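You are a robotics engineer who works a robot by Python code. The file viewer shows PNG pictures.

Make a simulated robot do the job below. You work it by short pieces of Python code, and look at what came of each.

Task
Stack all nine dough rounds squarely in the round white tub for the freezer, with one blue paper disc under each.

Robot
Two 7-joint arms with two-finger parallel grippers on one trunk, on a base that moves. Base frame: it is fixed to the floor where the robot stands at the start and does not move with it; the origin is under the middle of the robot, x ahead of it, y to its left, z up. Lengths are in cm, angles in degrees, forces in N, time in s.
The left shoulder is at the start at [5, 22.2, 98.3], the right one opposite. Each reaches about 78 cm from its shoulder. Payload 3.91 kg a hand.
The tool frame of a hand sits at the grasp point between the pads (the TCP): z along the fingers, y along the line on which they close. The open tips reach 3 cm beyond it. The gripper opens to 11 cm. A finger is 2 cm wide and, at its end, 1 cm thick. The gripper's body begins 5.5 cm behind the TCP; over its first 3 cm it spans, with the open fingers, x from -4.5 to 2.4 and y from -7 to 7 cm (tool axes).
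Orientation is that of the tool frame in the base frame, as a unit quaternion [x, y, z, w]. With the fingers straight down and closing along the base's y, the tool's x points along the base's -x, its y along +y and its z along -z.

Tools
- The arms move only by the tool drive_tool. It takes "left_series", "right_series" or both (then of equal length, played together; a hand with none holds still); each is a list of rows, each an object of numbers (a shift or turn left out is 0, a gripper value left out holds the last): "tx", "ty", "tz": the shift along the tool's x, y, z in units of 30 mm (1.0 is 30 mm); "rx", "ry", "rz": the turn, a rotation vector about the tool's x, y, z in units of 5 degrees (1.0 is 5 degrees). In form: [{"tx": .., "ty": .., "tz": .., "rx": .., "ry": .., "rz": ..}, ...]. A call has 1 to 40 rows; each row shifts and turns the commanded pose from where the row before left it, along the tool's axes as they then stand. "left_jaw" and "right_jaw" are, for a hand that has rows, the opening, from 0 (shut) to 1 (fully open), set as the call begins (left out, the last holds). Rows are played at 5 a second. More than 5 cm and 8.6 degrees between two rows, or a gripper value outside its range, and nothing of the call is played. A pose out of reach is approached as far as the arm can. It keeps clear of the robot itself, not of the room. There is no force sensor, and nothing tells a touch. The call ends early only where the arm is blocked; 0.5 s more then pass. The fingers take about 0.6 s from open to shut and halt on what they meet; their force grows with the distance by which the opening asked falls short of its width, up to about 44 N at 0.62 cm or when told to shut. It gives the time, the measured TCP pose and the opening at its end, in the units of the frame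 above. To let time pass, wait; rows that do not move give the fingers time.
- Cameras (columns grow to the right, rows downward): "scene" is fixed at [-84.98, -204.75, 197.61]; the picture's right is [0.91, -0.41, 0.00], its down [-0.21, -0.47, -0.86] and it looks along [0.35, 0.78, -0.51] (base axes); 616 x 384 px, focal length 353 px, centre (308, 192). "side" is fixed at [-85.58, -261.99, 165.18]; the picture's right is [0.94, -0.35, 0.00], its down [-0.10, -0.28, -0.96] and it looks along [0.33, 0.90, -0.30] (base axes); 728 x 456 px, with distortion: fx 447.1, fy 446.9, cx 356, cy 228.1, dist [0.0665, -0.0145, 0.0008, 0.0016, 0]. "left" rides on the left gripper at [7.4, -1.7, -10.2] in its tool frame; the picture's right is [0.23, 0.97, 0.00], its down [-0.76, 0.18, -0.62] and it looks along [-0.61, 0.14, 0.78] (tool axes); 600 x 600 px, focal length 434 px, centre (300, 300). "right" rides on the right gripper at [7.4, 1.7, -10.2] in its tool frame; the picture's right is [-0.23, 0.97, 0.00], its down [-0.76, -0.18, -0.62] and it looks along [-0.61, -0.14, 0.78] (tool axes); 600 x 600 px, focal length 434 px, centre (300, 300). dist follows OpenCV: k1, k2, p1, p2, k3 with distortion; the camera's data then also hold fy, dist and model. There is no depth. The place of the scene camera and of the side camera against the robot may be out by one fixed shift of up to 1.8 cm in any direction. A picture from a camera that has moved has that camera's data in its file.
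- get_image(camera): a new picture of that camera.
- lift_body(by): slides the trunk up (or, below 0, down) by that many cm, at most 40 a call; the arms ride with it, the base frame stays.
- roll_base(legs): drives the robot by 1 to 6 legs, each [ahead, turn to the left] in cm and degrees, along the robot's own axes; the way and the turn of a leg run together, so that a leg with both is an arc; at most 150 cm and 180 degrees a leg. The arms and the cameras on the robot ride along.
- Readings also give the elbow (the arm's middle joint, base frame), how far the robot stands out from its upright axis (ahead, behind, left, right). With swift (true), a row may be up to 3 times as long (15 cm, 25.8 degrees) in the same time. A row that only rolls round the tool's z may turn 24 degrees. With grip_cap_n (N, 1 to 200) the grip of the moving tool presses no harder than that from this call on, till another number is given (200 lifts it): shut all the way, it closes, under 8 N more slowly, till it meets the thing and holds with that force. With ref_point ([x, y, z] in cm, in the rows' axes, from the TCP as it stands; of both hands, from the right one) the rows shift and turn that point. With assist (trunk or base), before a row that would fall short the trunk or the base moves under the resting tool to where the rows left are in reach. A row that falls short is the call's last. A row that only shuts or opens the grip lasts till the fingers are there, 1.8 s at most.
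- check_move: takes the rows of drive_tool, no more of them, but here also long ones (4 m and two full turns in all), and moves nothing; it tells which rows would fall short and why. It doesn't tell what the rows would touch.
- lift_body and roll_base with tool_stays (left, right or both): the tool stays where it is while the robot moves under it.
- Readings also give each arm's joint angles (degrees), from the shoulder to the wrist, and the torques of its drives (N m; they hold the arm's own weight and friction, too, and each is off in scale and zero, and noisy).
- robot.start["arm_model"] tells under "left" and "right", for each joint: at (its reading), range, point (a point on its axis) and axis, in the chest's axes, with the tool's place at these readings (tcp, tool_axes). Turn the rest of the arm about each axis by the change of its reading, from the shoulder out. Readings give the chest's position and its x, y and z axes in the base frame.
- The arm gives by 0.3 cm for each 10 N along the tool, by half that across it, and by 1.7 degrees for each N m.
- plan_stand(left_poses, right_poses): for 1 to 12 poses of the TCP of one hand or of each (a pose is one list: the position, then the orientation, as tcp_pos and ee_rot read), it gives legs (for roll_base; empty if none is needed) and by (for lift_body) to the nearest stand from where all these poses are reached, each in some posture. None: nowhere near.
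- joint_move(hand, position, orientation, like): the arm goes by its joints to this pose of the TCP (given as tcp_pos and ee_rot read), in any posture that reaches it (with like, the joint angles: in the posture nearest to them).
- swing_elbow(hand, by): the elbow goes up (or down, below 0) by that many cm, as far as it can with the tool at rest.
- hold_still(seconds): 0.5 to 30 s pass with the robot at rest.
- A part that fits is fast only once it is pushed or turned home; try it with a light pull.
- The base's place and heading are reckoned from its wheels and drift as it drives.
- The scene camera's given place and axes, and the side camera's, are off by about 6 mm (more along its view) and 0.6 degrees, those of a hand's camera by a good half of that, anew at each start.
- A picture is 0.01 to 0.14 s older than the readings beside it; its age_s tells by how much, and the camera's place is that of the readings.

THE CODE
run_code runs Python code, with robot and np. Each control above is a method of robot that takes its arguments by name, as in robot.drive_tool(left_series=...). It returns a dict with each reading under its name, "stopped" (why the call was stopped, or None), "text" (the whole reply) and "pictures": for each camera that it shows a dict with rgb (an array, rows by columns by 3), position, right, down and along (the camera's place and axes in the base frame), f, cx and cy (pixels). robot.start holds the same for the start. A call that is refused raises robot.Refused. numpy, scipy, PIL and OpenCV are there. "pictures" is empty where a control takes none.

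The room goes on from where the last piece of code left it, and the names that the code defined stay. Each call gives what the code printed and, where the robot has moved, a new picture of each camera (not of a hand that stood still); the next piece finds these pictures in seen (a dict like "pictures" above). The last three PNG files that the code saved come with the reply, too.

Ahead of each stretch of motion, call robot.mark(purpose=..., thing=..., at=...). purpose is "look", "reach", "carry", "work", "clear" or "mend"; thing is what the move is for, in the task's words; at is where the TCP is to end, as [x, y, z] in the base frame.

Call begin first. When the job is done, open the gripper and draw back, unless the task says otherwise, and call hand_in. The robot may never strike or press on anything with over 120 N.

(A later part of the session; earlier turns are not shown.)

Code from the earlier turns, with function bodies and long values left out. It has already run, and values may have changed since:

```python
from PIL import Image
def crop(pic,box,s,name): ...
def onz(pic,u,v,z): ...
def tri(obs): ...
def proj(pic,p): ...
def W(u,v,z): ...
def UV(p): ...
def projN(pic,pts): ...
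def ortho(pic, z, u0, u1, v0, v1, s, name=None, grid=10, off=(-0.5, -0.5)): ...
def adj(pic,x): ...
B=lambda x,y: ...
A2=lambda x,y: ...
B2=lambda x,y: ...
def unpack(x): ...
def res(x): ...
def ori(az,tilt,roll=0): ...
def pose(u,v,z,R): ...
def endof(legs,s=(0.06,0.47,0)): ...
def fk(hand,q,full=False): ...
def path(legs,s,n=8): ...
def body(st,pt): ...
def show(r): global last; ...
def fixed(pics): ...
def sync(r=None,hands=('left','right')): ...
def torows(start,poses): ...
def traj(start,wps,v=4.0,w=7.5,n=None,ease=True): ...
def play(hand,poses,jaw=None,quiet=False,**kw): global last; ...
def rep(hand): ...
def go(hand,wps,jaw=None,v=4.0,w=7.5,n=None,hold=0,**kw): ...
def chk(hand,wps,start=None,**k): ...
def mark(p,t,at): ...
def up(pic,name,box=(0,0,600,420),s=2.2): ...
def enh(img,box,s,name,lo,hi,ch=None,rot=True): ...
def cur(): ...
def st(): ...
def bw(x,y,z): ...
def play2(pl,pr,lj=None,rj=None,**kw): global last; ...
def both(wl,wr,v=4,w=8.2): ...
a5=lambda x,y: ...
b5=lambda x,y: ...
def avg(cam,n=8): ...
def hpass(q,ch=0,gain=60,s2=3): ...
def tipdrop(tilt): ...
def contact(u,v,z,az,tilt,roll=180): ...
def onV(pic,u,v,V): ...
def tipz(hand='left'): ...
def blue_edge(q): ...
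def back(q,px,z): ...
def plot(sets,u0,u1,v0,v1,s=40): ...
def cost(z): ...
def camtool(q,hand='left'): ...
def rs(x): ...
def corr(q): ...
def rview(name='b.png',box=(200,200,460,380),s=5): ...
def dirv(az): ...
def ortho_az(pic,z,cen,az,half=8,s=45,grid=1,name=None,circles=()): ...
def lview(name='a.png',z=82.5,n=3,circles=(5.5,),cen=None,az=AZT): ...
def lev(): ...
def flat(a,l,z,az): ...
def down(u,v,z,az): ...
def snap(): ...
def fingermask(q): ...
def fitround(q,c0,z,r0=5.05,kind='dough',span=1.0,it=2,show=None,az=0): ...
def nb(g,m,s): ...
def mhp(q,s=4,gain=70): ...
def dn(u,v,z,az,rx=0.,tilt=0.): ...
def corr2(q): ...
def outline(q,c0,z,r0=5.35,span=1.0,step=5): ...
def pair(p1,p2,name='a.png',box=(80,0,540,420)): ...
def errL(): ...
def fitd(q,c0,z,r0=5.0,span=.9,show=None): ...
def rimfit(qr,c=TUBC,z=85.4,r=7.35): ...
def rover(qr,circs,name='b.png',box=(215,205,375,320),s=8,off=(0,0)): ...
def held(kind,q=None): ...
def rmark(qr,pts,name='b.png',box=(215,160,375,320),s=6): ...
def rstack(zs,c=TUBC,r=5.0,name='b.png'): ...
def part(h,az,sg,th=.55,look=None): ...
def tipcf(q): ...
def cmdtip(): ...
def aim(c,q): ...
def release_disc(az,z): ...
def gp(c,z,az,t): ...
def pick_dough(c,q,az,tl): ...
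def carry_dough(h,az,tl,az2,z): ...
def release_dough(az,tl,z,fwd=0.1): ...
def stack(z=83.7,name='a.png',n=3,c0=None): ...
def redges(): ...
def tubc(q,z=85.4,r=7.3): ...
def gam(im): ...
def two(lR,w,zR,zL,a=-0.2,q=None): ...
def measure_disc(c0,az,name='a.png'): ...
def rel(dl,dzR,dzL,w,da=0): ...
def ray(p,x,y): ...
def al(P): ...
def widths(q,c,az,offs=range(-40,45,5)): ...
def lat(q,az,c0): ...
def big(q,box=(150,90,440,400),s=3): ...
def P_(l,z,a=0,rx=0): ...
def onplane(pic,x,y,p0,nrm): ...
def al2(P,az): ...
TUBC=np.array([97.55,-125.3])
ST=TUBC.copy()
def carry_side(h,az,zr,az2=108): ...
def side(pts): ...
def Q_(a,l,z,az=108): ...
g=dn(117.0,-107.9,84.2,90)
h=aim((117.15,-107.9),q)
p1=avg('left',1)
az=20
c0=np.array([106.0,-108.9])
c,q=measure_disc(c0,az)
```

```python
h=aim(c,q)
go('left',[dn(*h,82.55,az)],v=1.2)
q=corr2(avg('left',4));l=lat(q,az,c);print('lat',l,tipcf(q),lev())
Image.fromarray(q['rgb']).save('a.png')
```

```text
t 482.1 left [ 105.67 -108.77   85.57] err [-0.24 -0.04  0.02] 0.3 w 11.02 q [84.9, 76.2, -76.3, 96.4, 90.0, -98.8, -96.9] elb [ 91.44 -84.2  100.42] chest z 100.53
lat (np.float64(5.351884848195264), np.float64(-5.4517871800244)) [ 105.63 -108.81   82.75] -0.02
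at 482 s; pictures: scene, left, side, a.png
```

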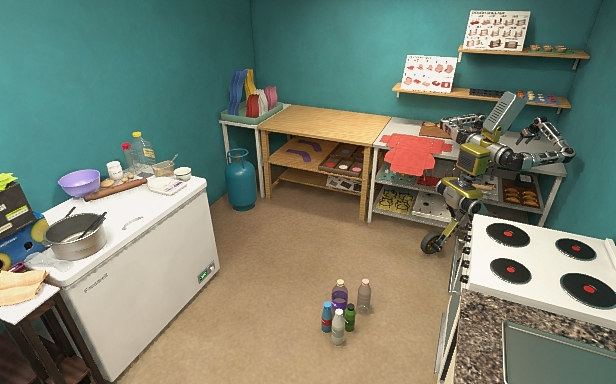

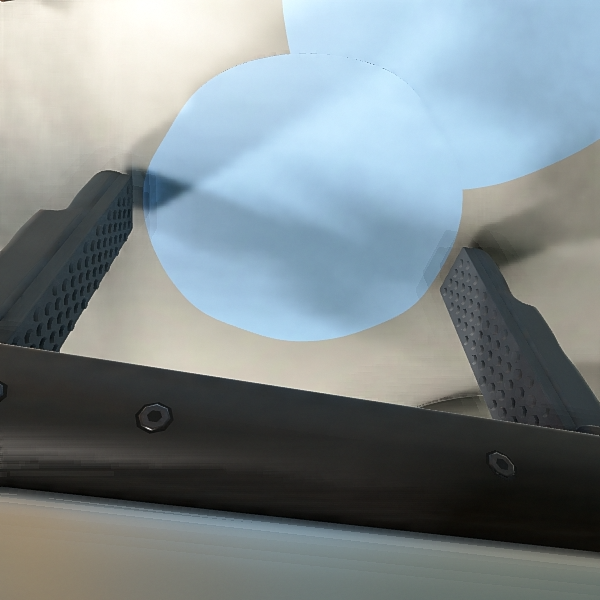

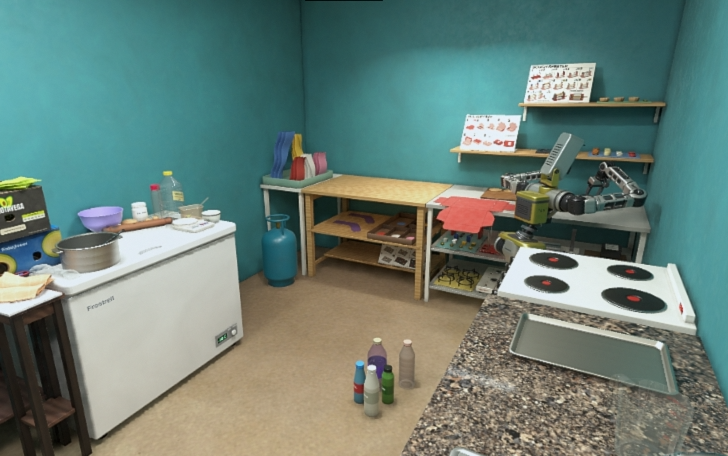

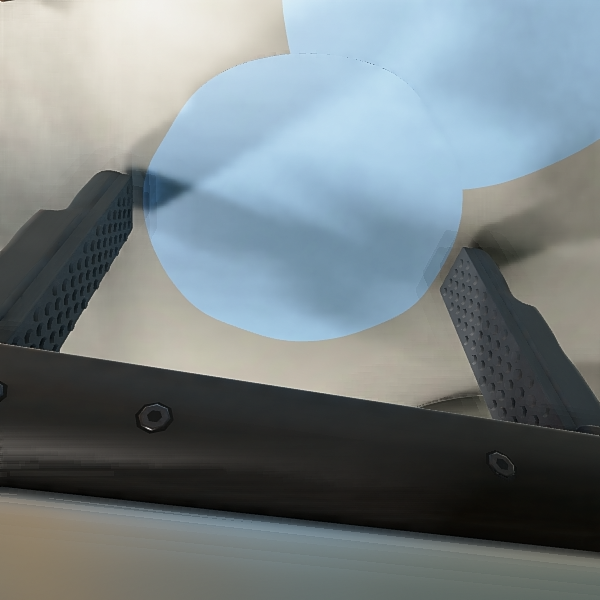

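```python
h=h+dirv(az+90)*(l[0]+l[1])/2
g=dn(*h,81.88,az)
go('left',[g],v=1.0);print(lev())
p1=avg('left',1)
go('left',[g],jaw=0.65)
p2=avg('left',1);pair(p1,p2)
```

```text
t 482.8 left [ 105.67 -108.8    85.09] err [-0.26 -0.02  0.21] 0.2 w 11.02 q [84.2, 76.3, -76.5, 96.6, 89.8, -97.9, -96.8] elb [ 91.06 -84.13  99.96] chest z 100.53
0.04
t 484.0 left [ 105.72 -108.82   85.09] err [-0.21 -0.04  0.21] 0.3 w 7.06 q [84.1, 76.2, -76.5, 96.5, 89.7, -97.9, -96.8] elb [ 91.14 -84.18 100.1 ] chest z 100.53
at 484 s; pictures: scene, left, side, a.png
```

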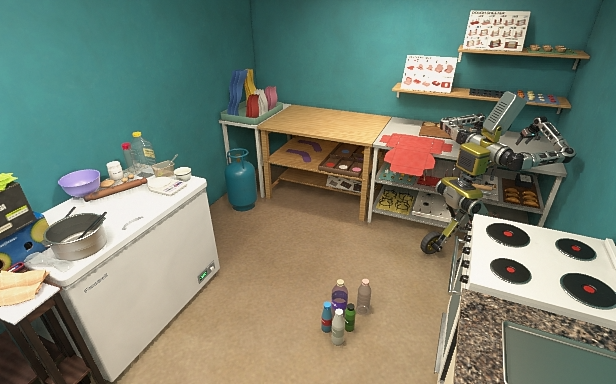

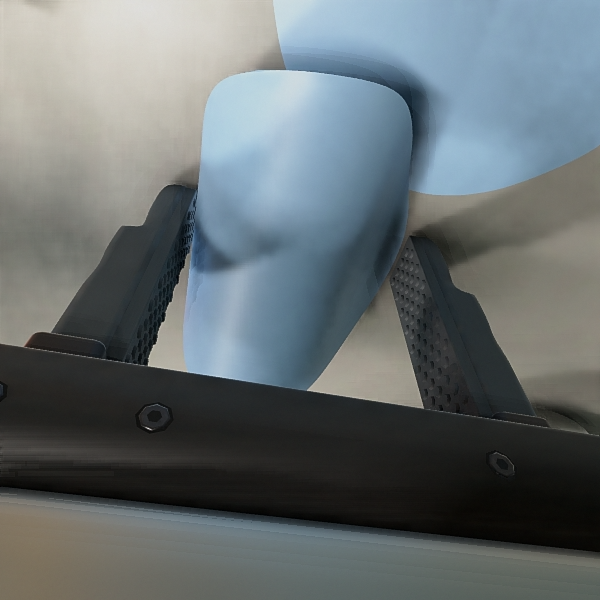

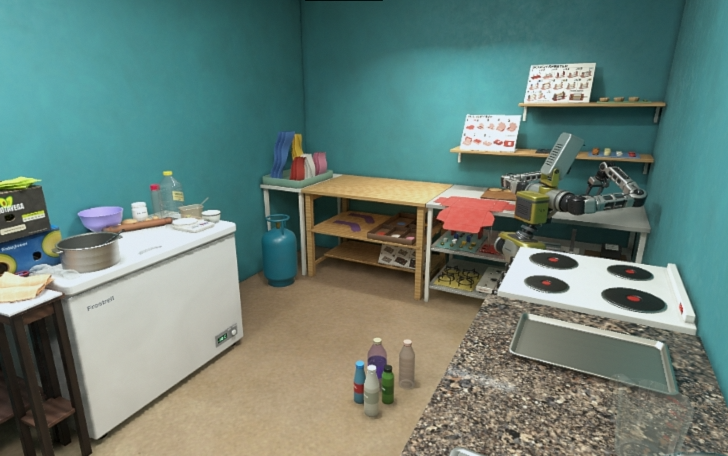

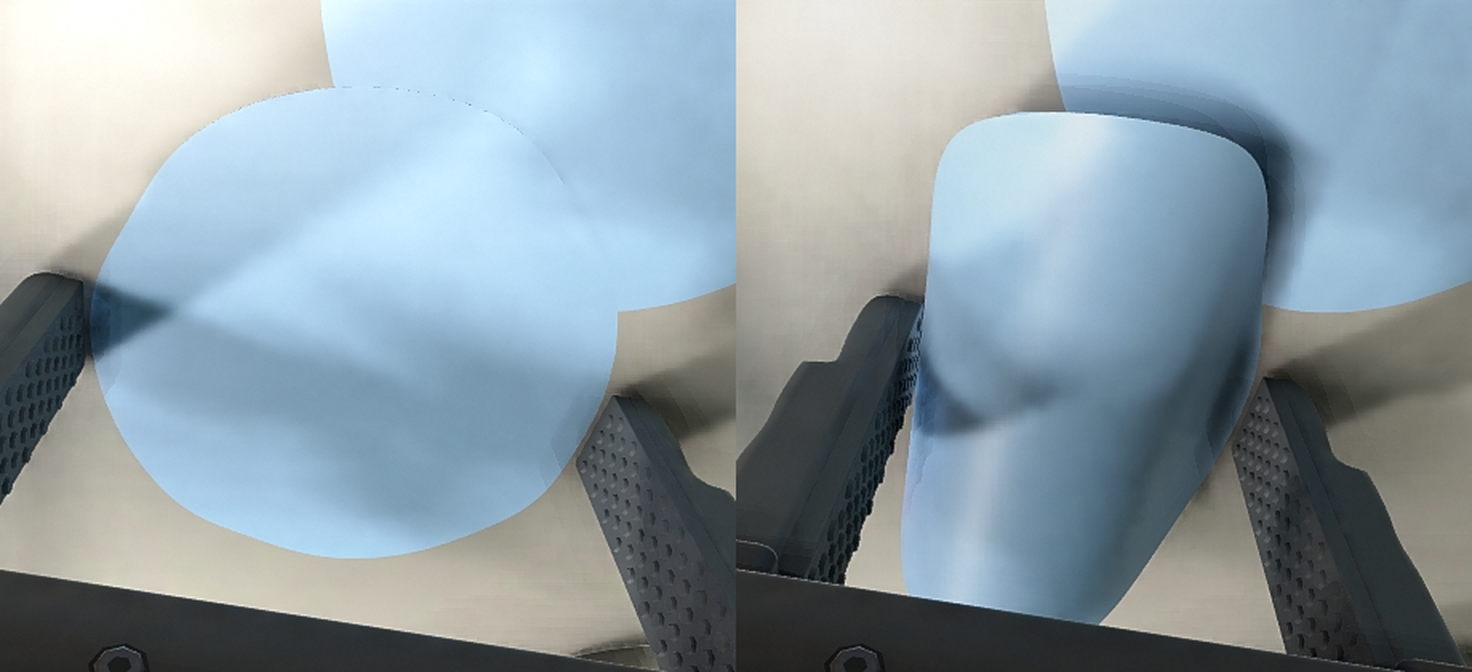

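```python
go('left',[g],jaw=0.385)
p3=avg('left',1);pair(p2,p3)
qr=avg('right',3);Image.fromarray(qr['rgb']).rotate(180).resize((1200,1200),Image.LANCZOS).save('b.png')
```

```text
t 484.9 left [ 105.67 -108.89   85.04] err [-0.26 -0.11  0.16] 0.3 w 4.01 q [84.0, 76.1, -76.5, 96.5, 89.6, -98.0, -96.7] elb [ 91.14 -84.18 100.1 ] chest z 100.53
at 485 s; pictures: scene, left, side, a.png, b.png
```

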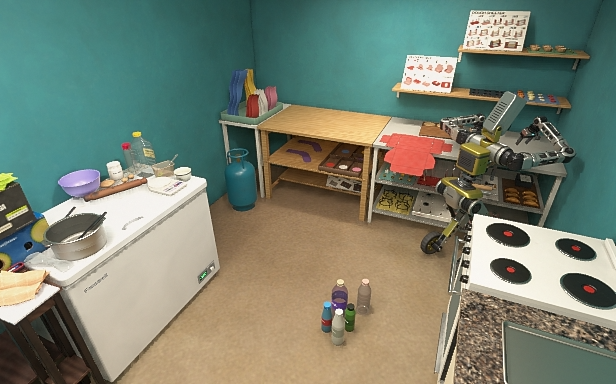

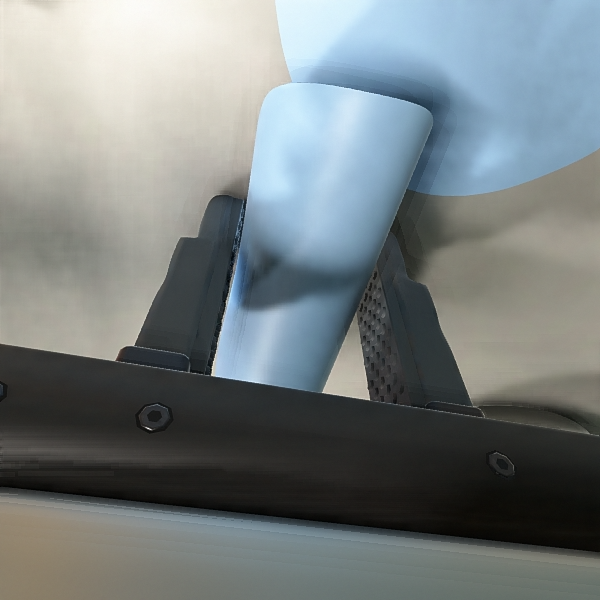

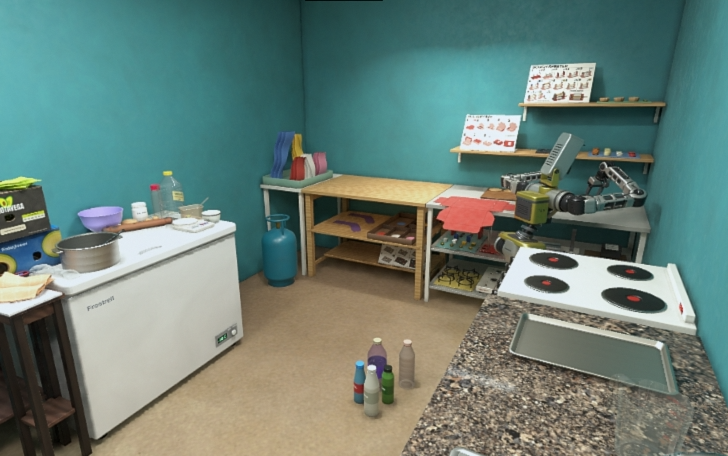

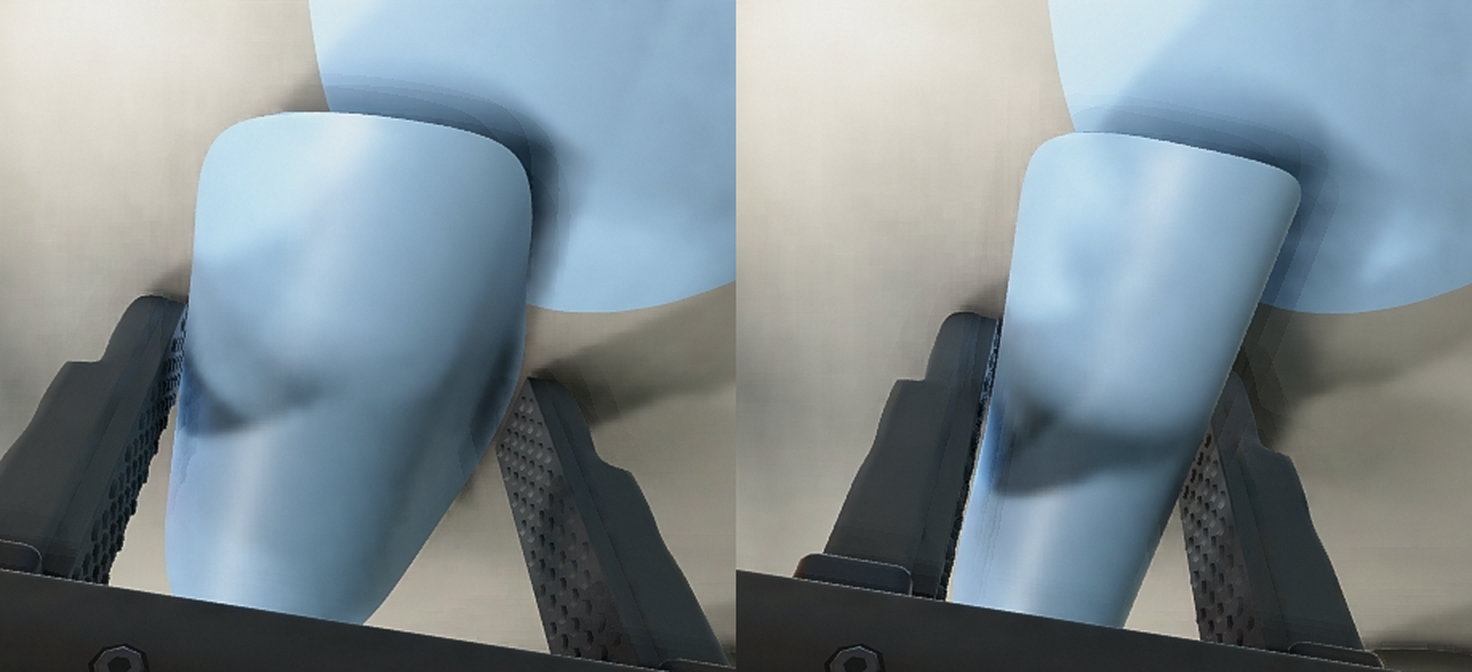

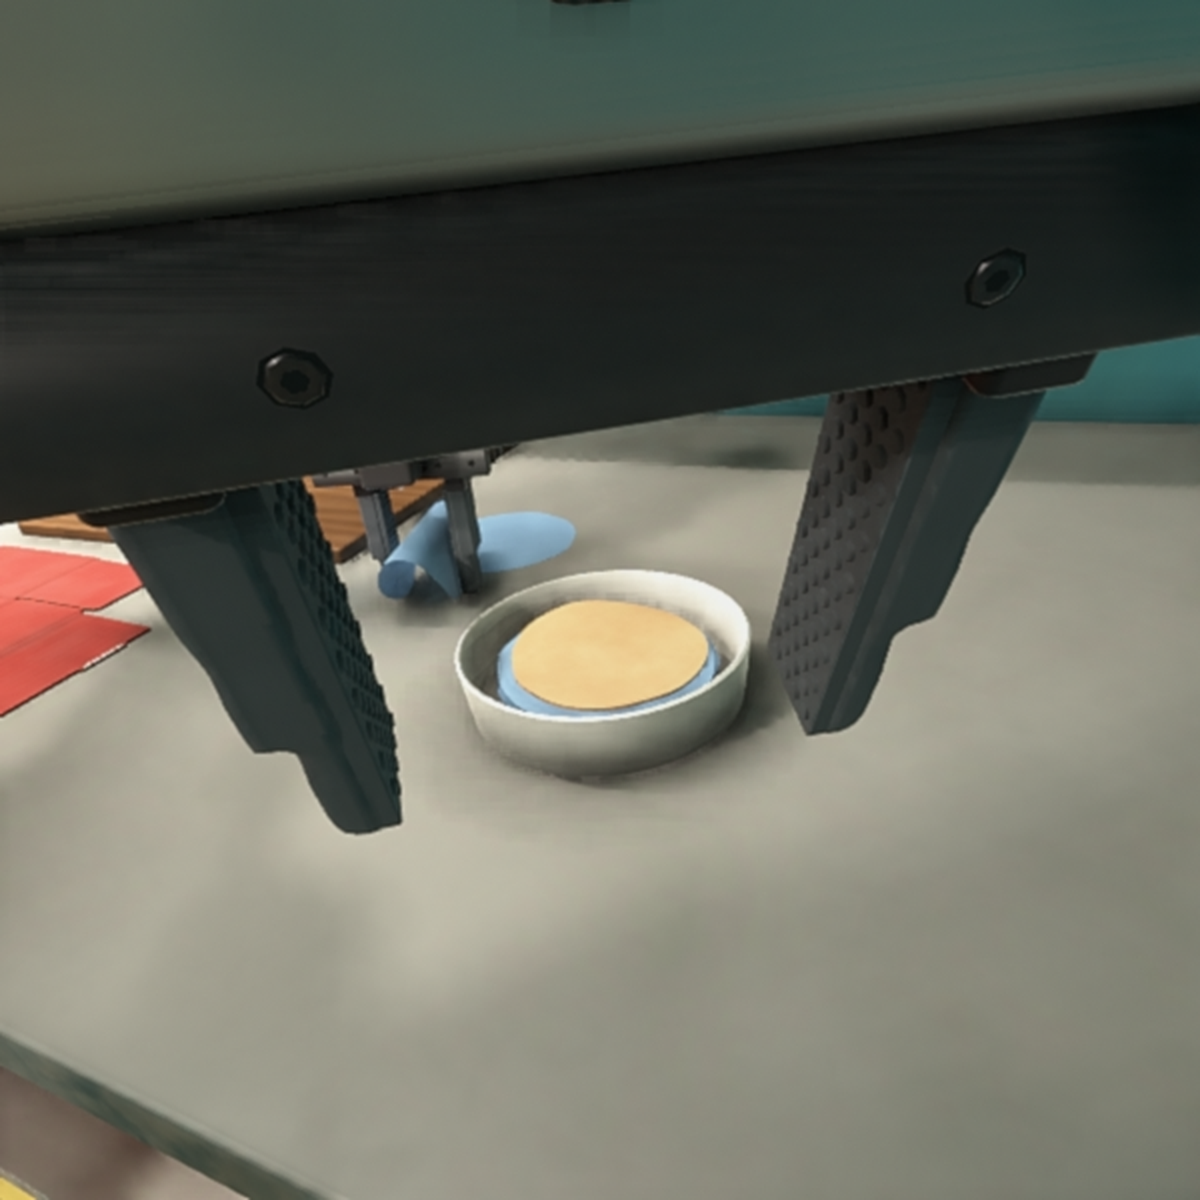

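```python
go('left',[g],jaw=0.335,quiet=True)
p1=avg('left',1)
tg=ST+np.array([0.1,-0.05]);d=(tg-h)/np.linalg.norm(tg-h)
mark('carry','blue paper disc',dn(*tg,85.3,az)[0])
go('left',[dn(*h,84.0,az),dn(*(h+4*d),87.2,az),dn(*(tg-4*d),87.8,az),dn(*tg,86.8,az)],v=2.8)
q=corr2(avg('left',3));print(tipcf(q),tubc(q));pair(p1,q)
qr=avg('right',4);Image.fromarray(qr['rgb'][180:370,200:400]).rotate(180).resize((1200,1140),Image.LANCZOS).save('b.png')
```

```text
t 488.1 left [  97.46 -125.36   89.85] err [-0.19 -0.01  0.05] 0.3 w 3.7 q [92.2, 49.5, -77.0, 94.7, 92.9, -104.5, -71.2] elb [ 95.12 -97.23 101.42] chest z 100.26
[  97.48 -125.28   87.05] (array([  97.51, -125.36,    7.35]), 54)
at 488 s; pictures: scene, left, side, a.png, b.png
```

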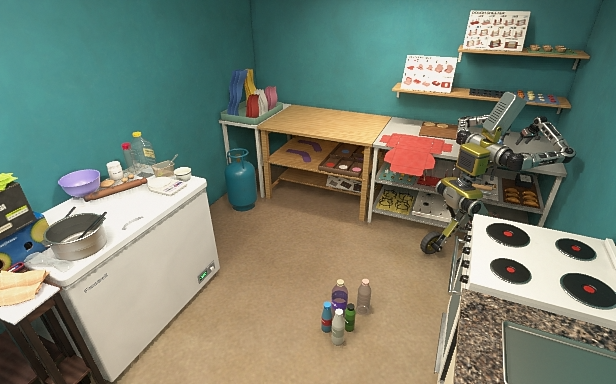

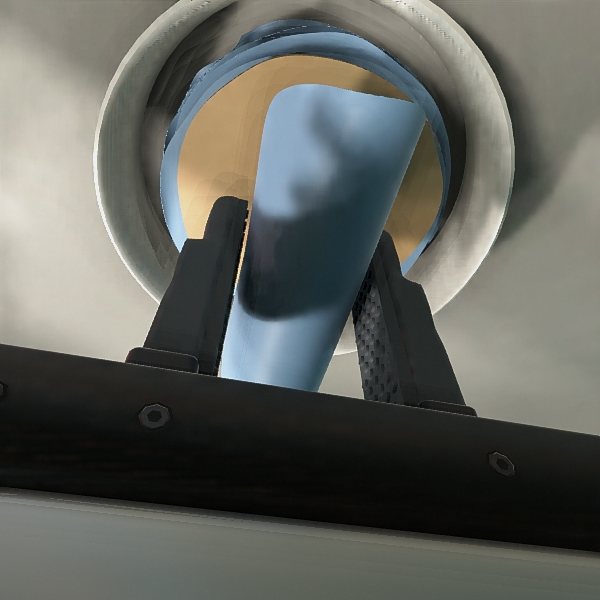

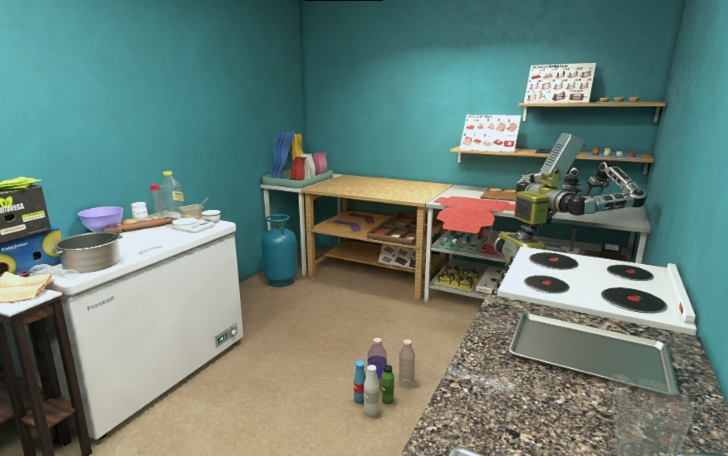

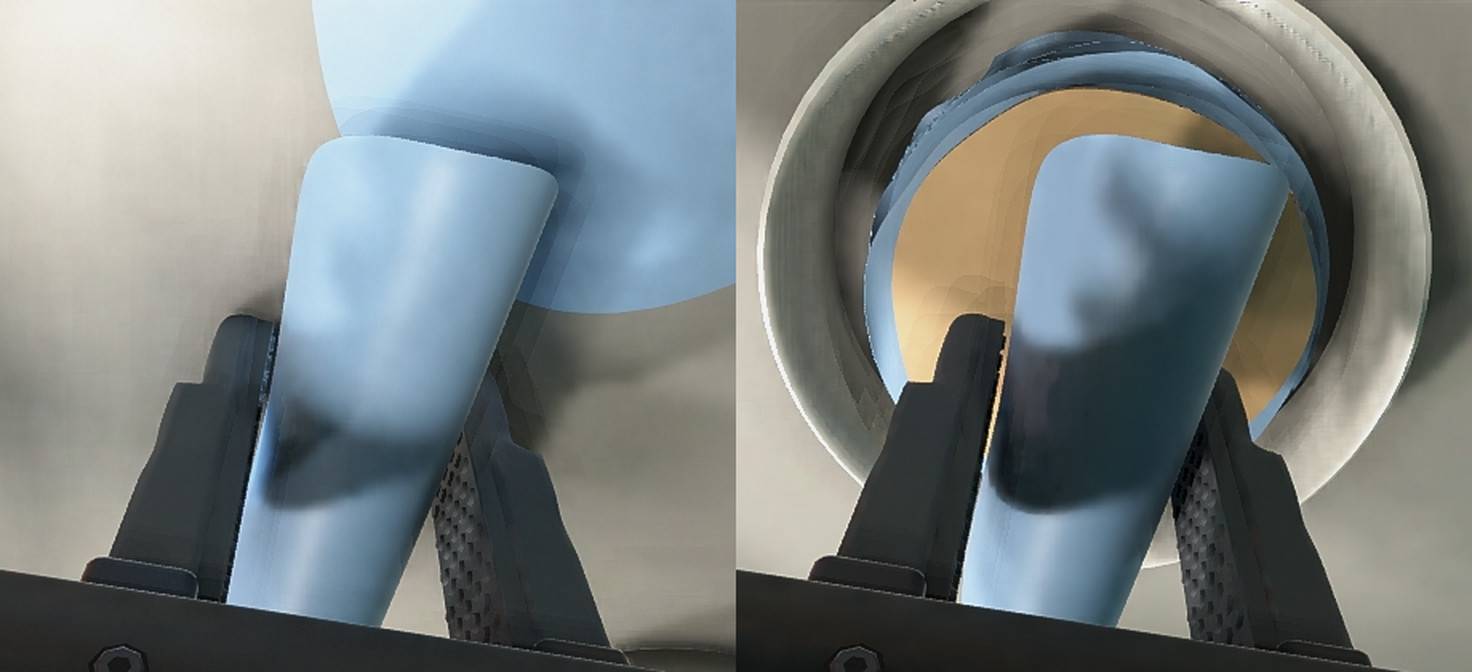

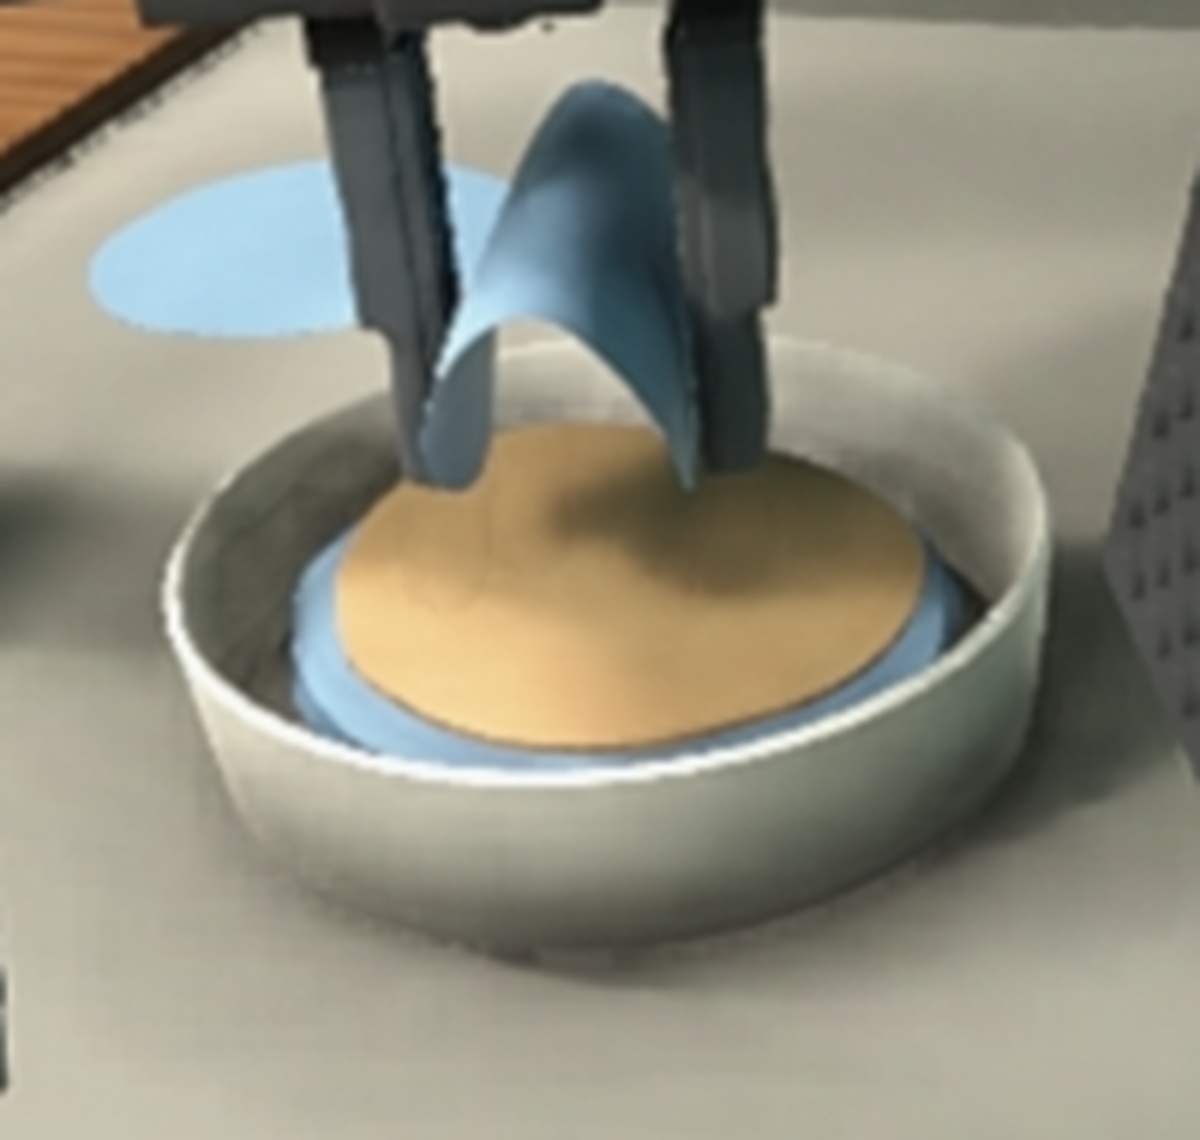

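```python
g=dn(*aim((97.5,-125.35),q),85.15,az)
go('left',[g],jaw=0.7,v=1.5,quiet=True)
p1=avg('left',1)
go('left',[g],jaw=1.0)
q=corr2(avg('left',2));print('tips',tipcf(q))
pair(p1,q)
for zz in(84.75,85.1): print(round(zz,1),fitround(q,TUBC,zz,5.35,'blue',span=.9)[:3])
qr=avg('right',4);Image.fromarray(qr['rgb'][180:370,200:400]).rotate(180).resize((1200,1140),Image.LANCZOS).save('b.png')
```

```text
t 489.6 left [  97.64 -125.52   88.25] err [-0.03 -0.1   0.1 ] 0.3 w 11.01 q [90.3, 49.7, -77.5, 95.2, 91.6, -102.7, -71.2] elb [ 95.07 -97.46 100.8 ] chest z 100.26
tips [  97.44 -125.35   85.33]
84.8 (array([  97.65, -125.16]), np.float64(5.412926483215329), 61)
85.1 (array([  97.8 , -125.06]), np.float64(5.280584180164212), 63)
at 490 s; pictures: scene, left, side, a.png, b.png
```

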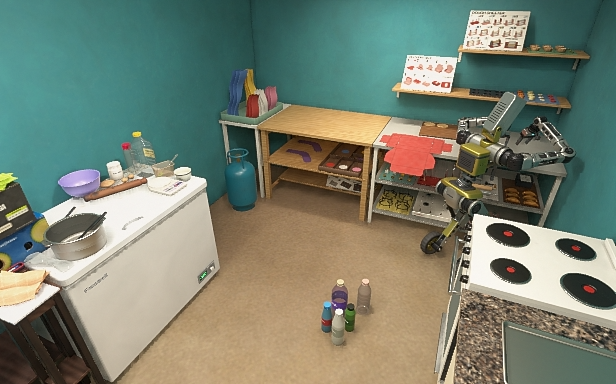

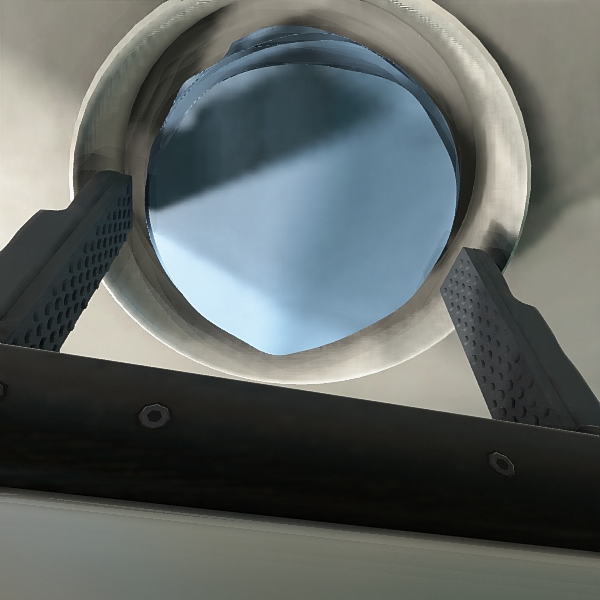

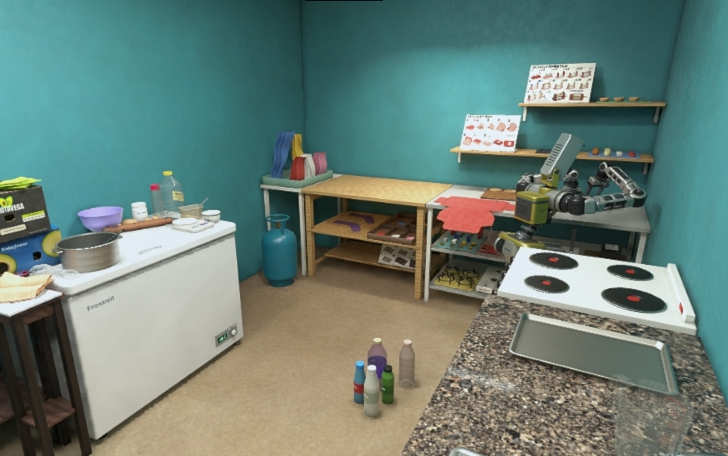

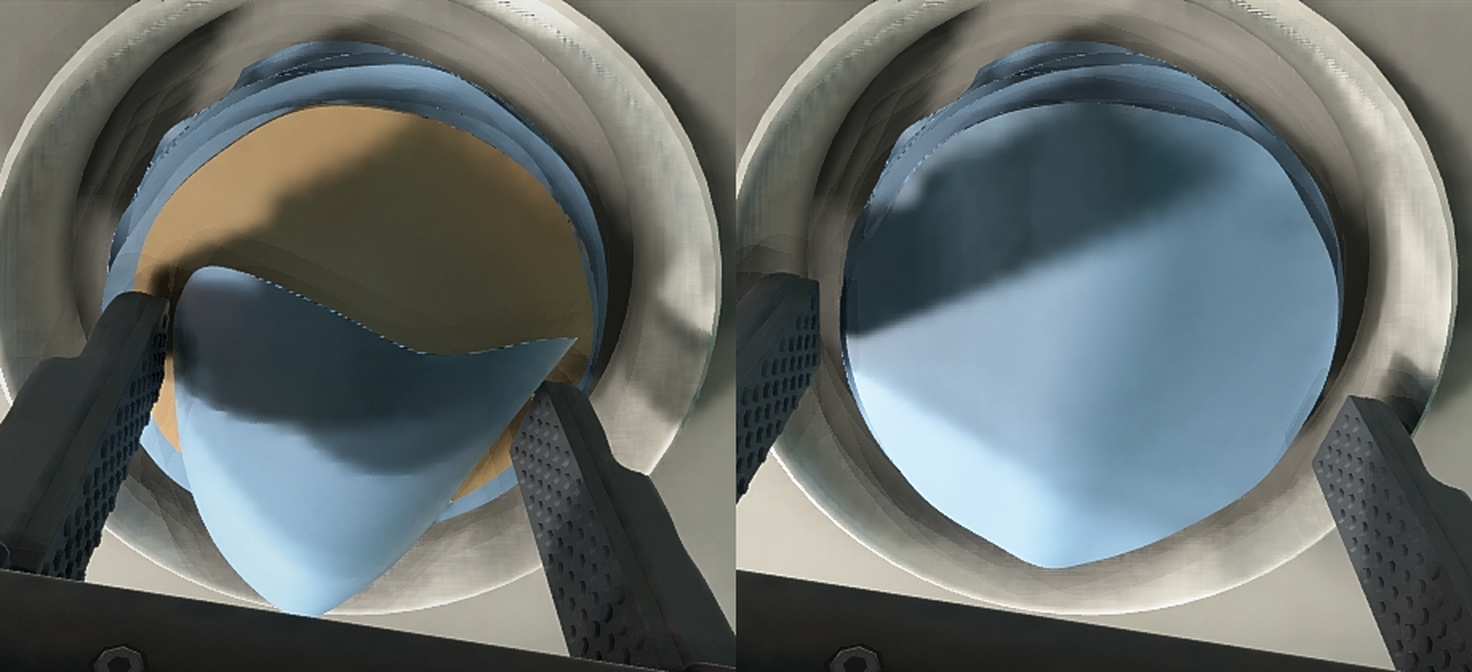

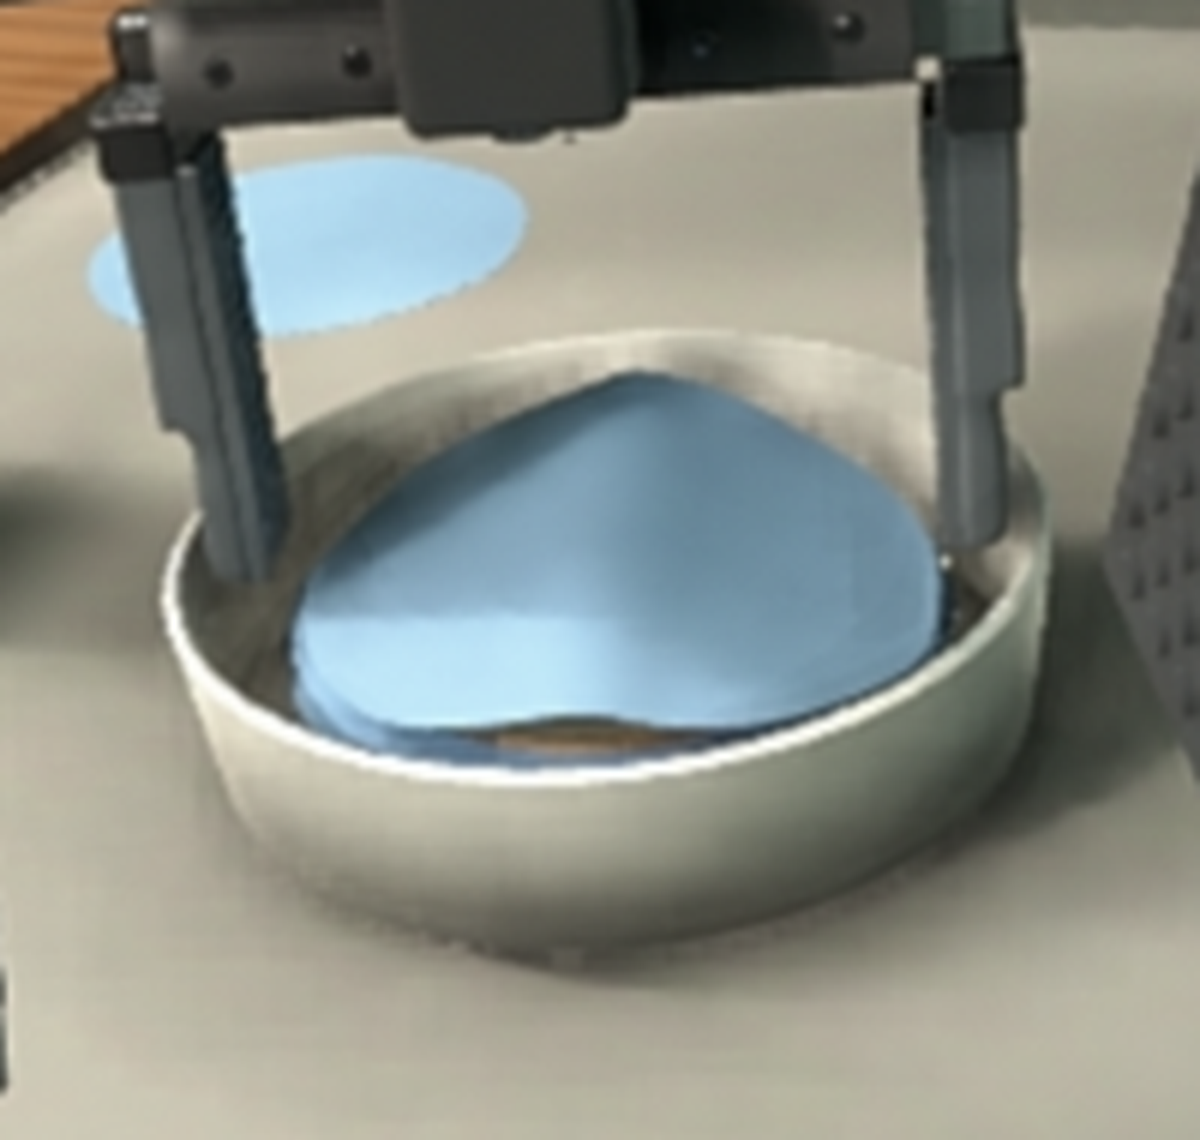

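```python
def rpx(X,Y): return (400-X/6,370-Y/6-1.3)
tb=(np.array([97.51,-125.36,7.35]),0)
for nm,a,b in [('far',(278,354),(640,372)),('near',(315,66),(590,715))]:
    P=tri([(q,*a),(qr,*rpx(*b))]) if False else None
    o1,d1=q['position'],ray(q,*a);o2,d2=qr['position'],ray(qr,*rpx(*b))
    if isinstance(d1,tuple): d1=d1[1];d2=d2[1]
    s=np.linalg.lstsq(np.stack([d1,-d2],1),o2-o1,rcond=None)[0];A=o1+s[0]*d1;B=o2+s[1]*d2
    print(nm,al2((A+B)/2,az),np.linalg.norm(A-B).round(2))
```

```text
far [-1.65 -0.35 89.12] 1.35
near [ 3.95  0.87 79.14] 0.86
at 490 s; pictures: none, as the robot has not moved
```

```python
for nm,a,b in [('far',(335,66),(640,372)),('far',(315,66),(640,372)),('far',(355,70),(640,372)),('near',(278,354),(590,715))]:
    P,e_=tri([(q,*a),(qr,*rpx(*b))]);print(nm,al2(P,az),e_)
for nm,b in [('far',(640,372))]:
    for r_ in (5.0,5.35,5.6): print(r_,al2(onplane(qr,*rpx(*b),tb[0][:2]+r_*dirv(az),dirv(az)),az))
for r_ in (-5.0,-5.35,-5.6): print(r_,al2(onplane(qr,*rpx(590,715),tb[0][:2]+r_*dirv(az),dirv(az)),az))
```

```text
far [ 5.31  0.11 85.69] [0.31, 0.31]
far [ 5.22  0.36 85.71] [0.56, 0.56]
far [ 5.3  -0.15 85.73] [0.05, 0.05]
near [-5.49 -0.24 85.41] [0.04, 0.04]
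5.0 [ 5.   -0.23 85.89]
5.35 [ 5.35 -0.19 85.72]
5.6 [ 5.6  -0.16 85.59]
-5.0 [-5.   -0.12 85.08]
-5.35 [-5.35 -0.18 85.31]
-5.6 [-5.6  -0.22 85.48]
at 490 s; pictures: none, as the robot has not moved
```

```python
c=np.array([135.7,-80.0]);azd,tl=16,41
k=c-2*dirv(azd)
hv=contact(*k,85.6,azd,tl)
wps=[dn(97.7,-125.4,88.2,az),contact(106,-113,90,az,8),contact(124,-90,88.5,azd,30),hv]
chk('left',wps+[contact(*k,83.35,azd,tl)])
```

```text
every row is in reach
at 490 s; pictures: scene, side
```

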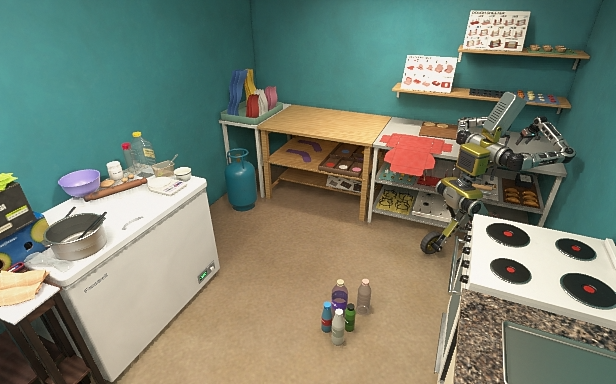

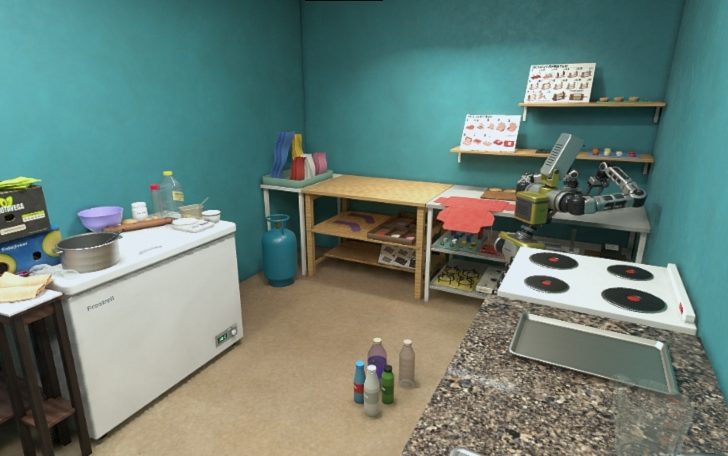

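```python
mark('reach','dough round',contact(*k,83.35,azd,tl)[0])
go('left',wps,v=4.2)
q=corr2(avg('left',4));r=fitround(q,c,83.5,span=1.5);print(r[:3],tipcf(q))
r2=fitround(q,(135.3,-68.6),83.5,span=1.5);print(r2[:3])
ortho(q,83.45,108,148,-100,-58,22,name='a.png',grid=5)
```

```text
t 493.7 left [132.59 -80.97  88.37] err [-0.02 -0.08 -0.15] 0.4 w 11.01 q [88.0, 72.9, -78.5, 31.4, 68.1, -55.8, -159.6] elb [ 91.82 -85.81 100.93] chest z 100.64
(array([136.01, -80.36]), np.float64(4.965614379786102), 90) [134.51 -80.59  86.17]
(array([135.52, -68.98]), np.float64(5.02445159093372), 20)
at 494 s; pictures: scene, left, side, a.png
```

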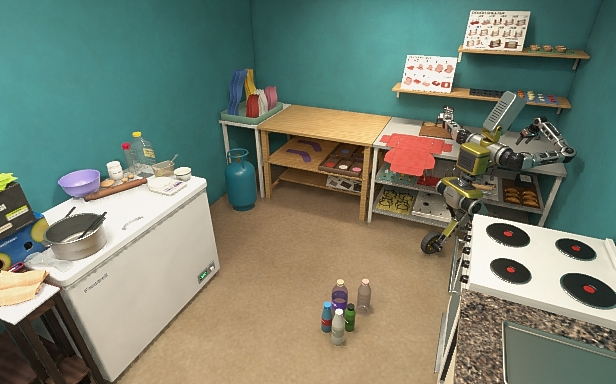

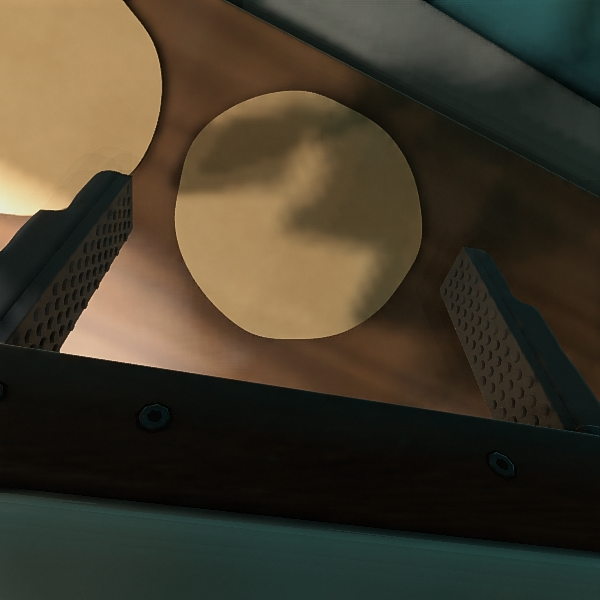

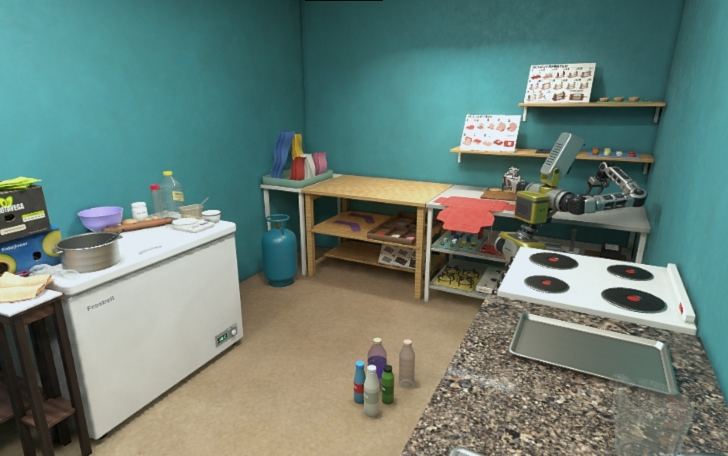

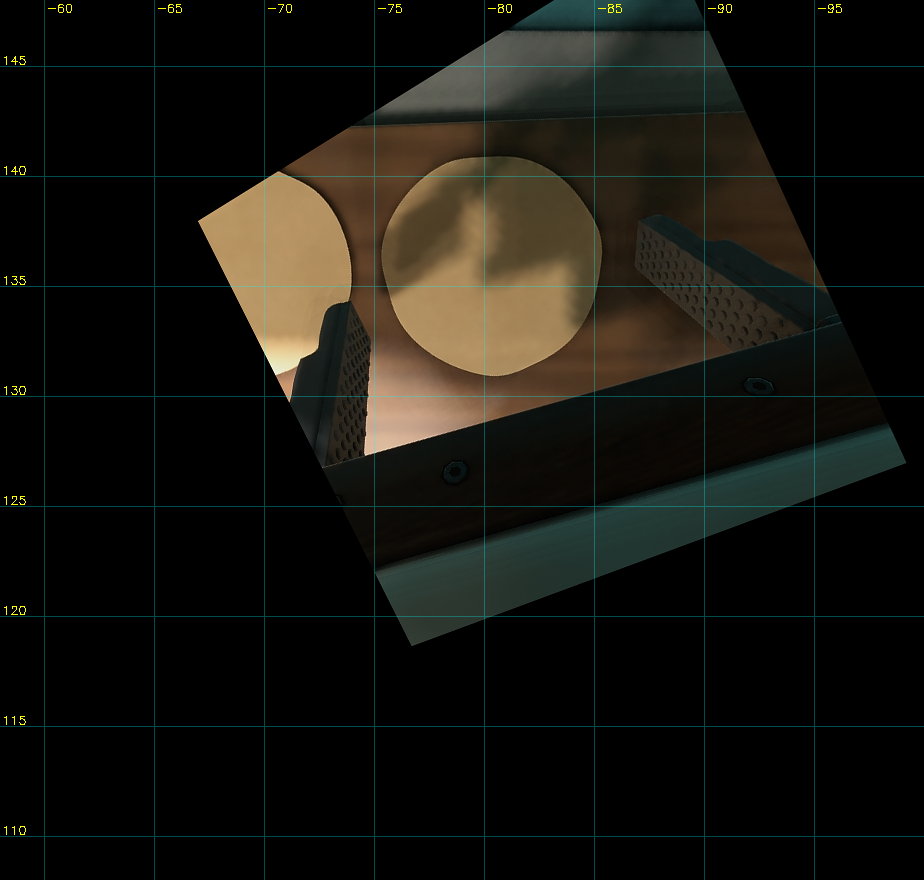

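```python
c=r[0];k=c-2*dirv(azd)
go('left',[contact(*k,84.4,azd,tl),contact(*k,83.47,azd,tl)],jaw=0.3,v=0.7);print(lev())
p1=corr2(avg('left',1));print(tipcf(p1))
ce=np.array([118,-86.0]);ke=ce-2*dirv(azd)
mark('work','dough round',contact(*ke,83.35,azd,8)[0])
f=0.25
go('left',[contact(*(k+(ke-k)*f),83.44,azd,tl+(8-tl)*f)],v=1.8)
p2=corr2(avg('left',1));pair(p1,p2)
print(fitround(p2,c+(ce-c)*f,83.5,span=1.5)[:3],c+(ce-c)*f,tipcf(p2))
```

```text
t 495.2 left [132.84 -81.34  86.53] err [-0.08 -0.1   0.14] 0.3 w 3.32 q [84.7, 72.1, -78.4, 30.8, 69.1, -53.3, -157.9] elb [ 91.91 -86.26 100.04] chest z 100.64
-0.2
[134.53 -80.81  84.3 ]
t 496.4 left [128.56 -82.63  86.63] err [-0.27 -0.09  0.13] 0.2 w 3.32 q [84.8, 79.7, -77.8, 46.6, 69.5, -65.1, -151.6] elb [ 90.21 -82.78 100.61] chest z 100.64
(array([131.41, -81.94]), np.float64(4.9712332622113955), 66) [131.51 -81.77] [130.19 -82.29  84.22]
at 496 s; pictures: scene, left, side, a.png
```

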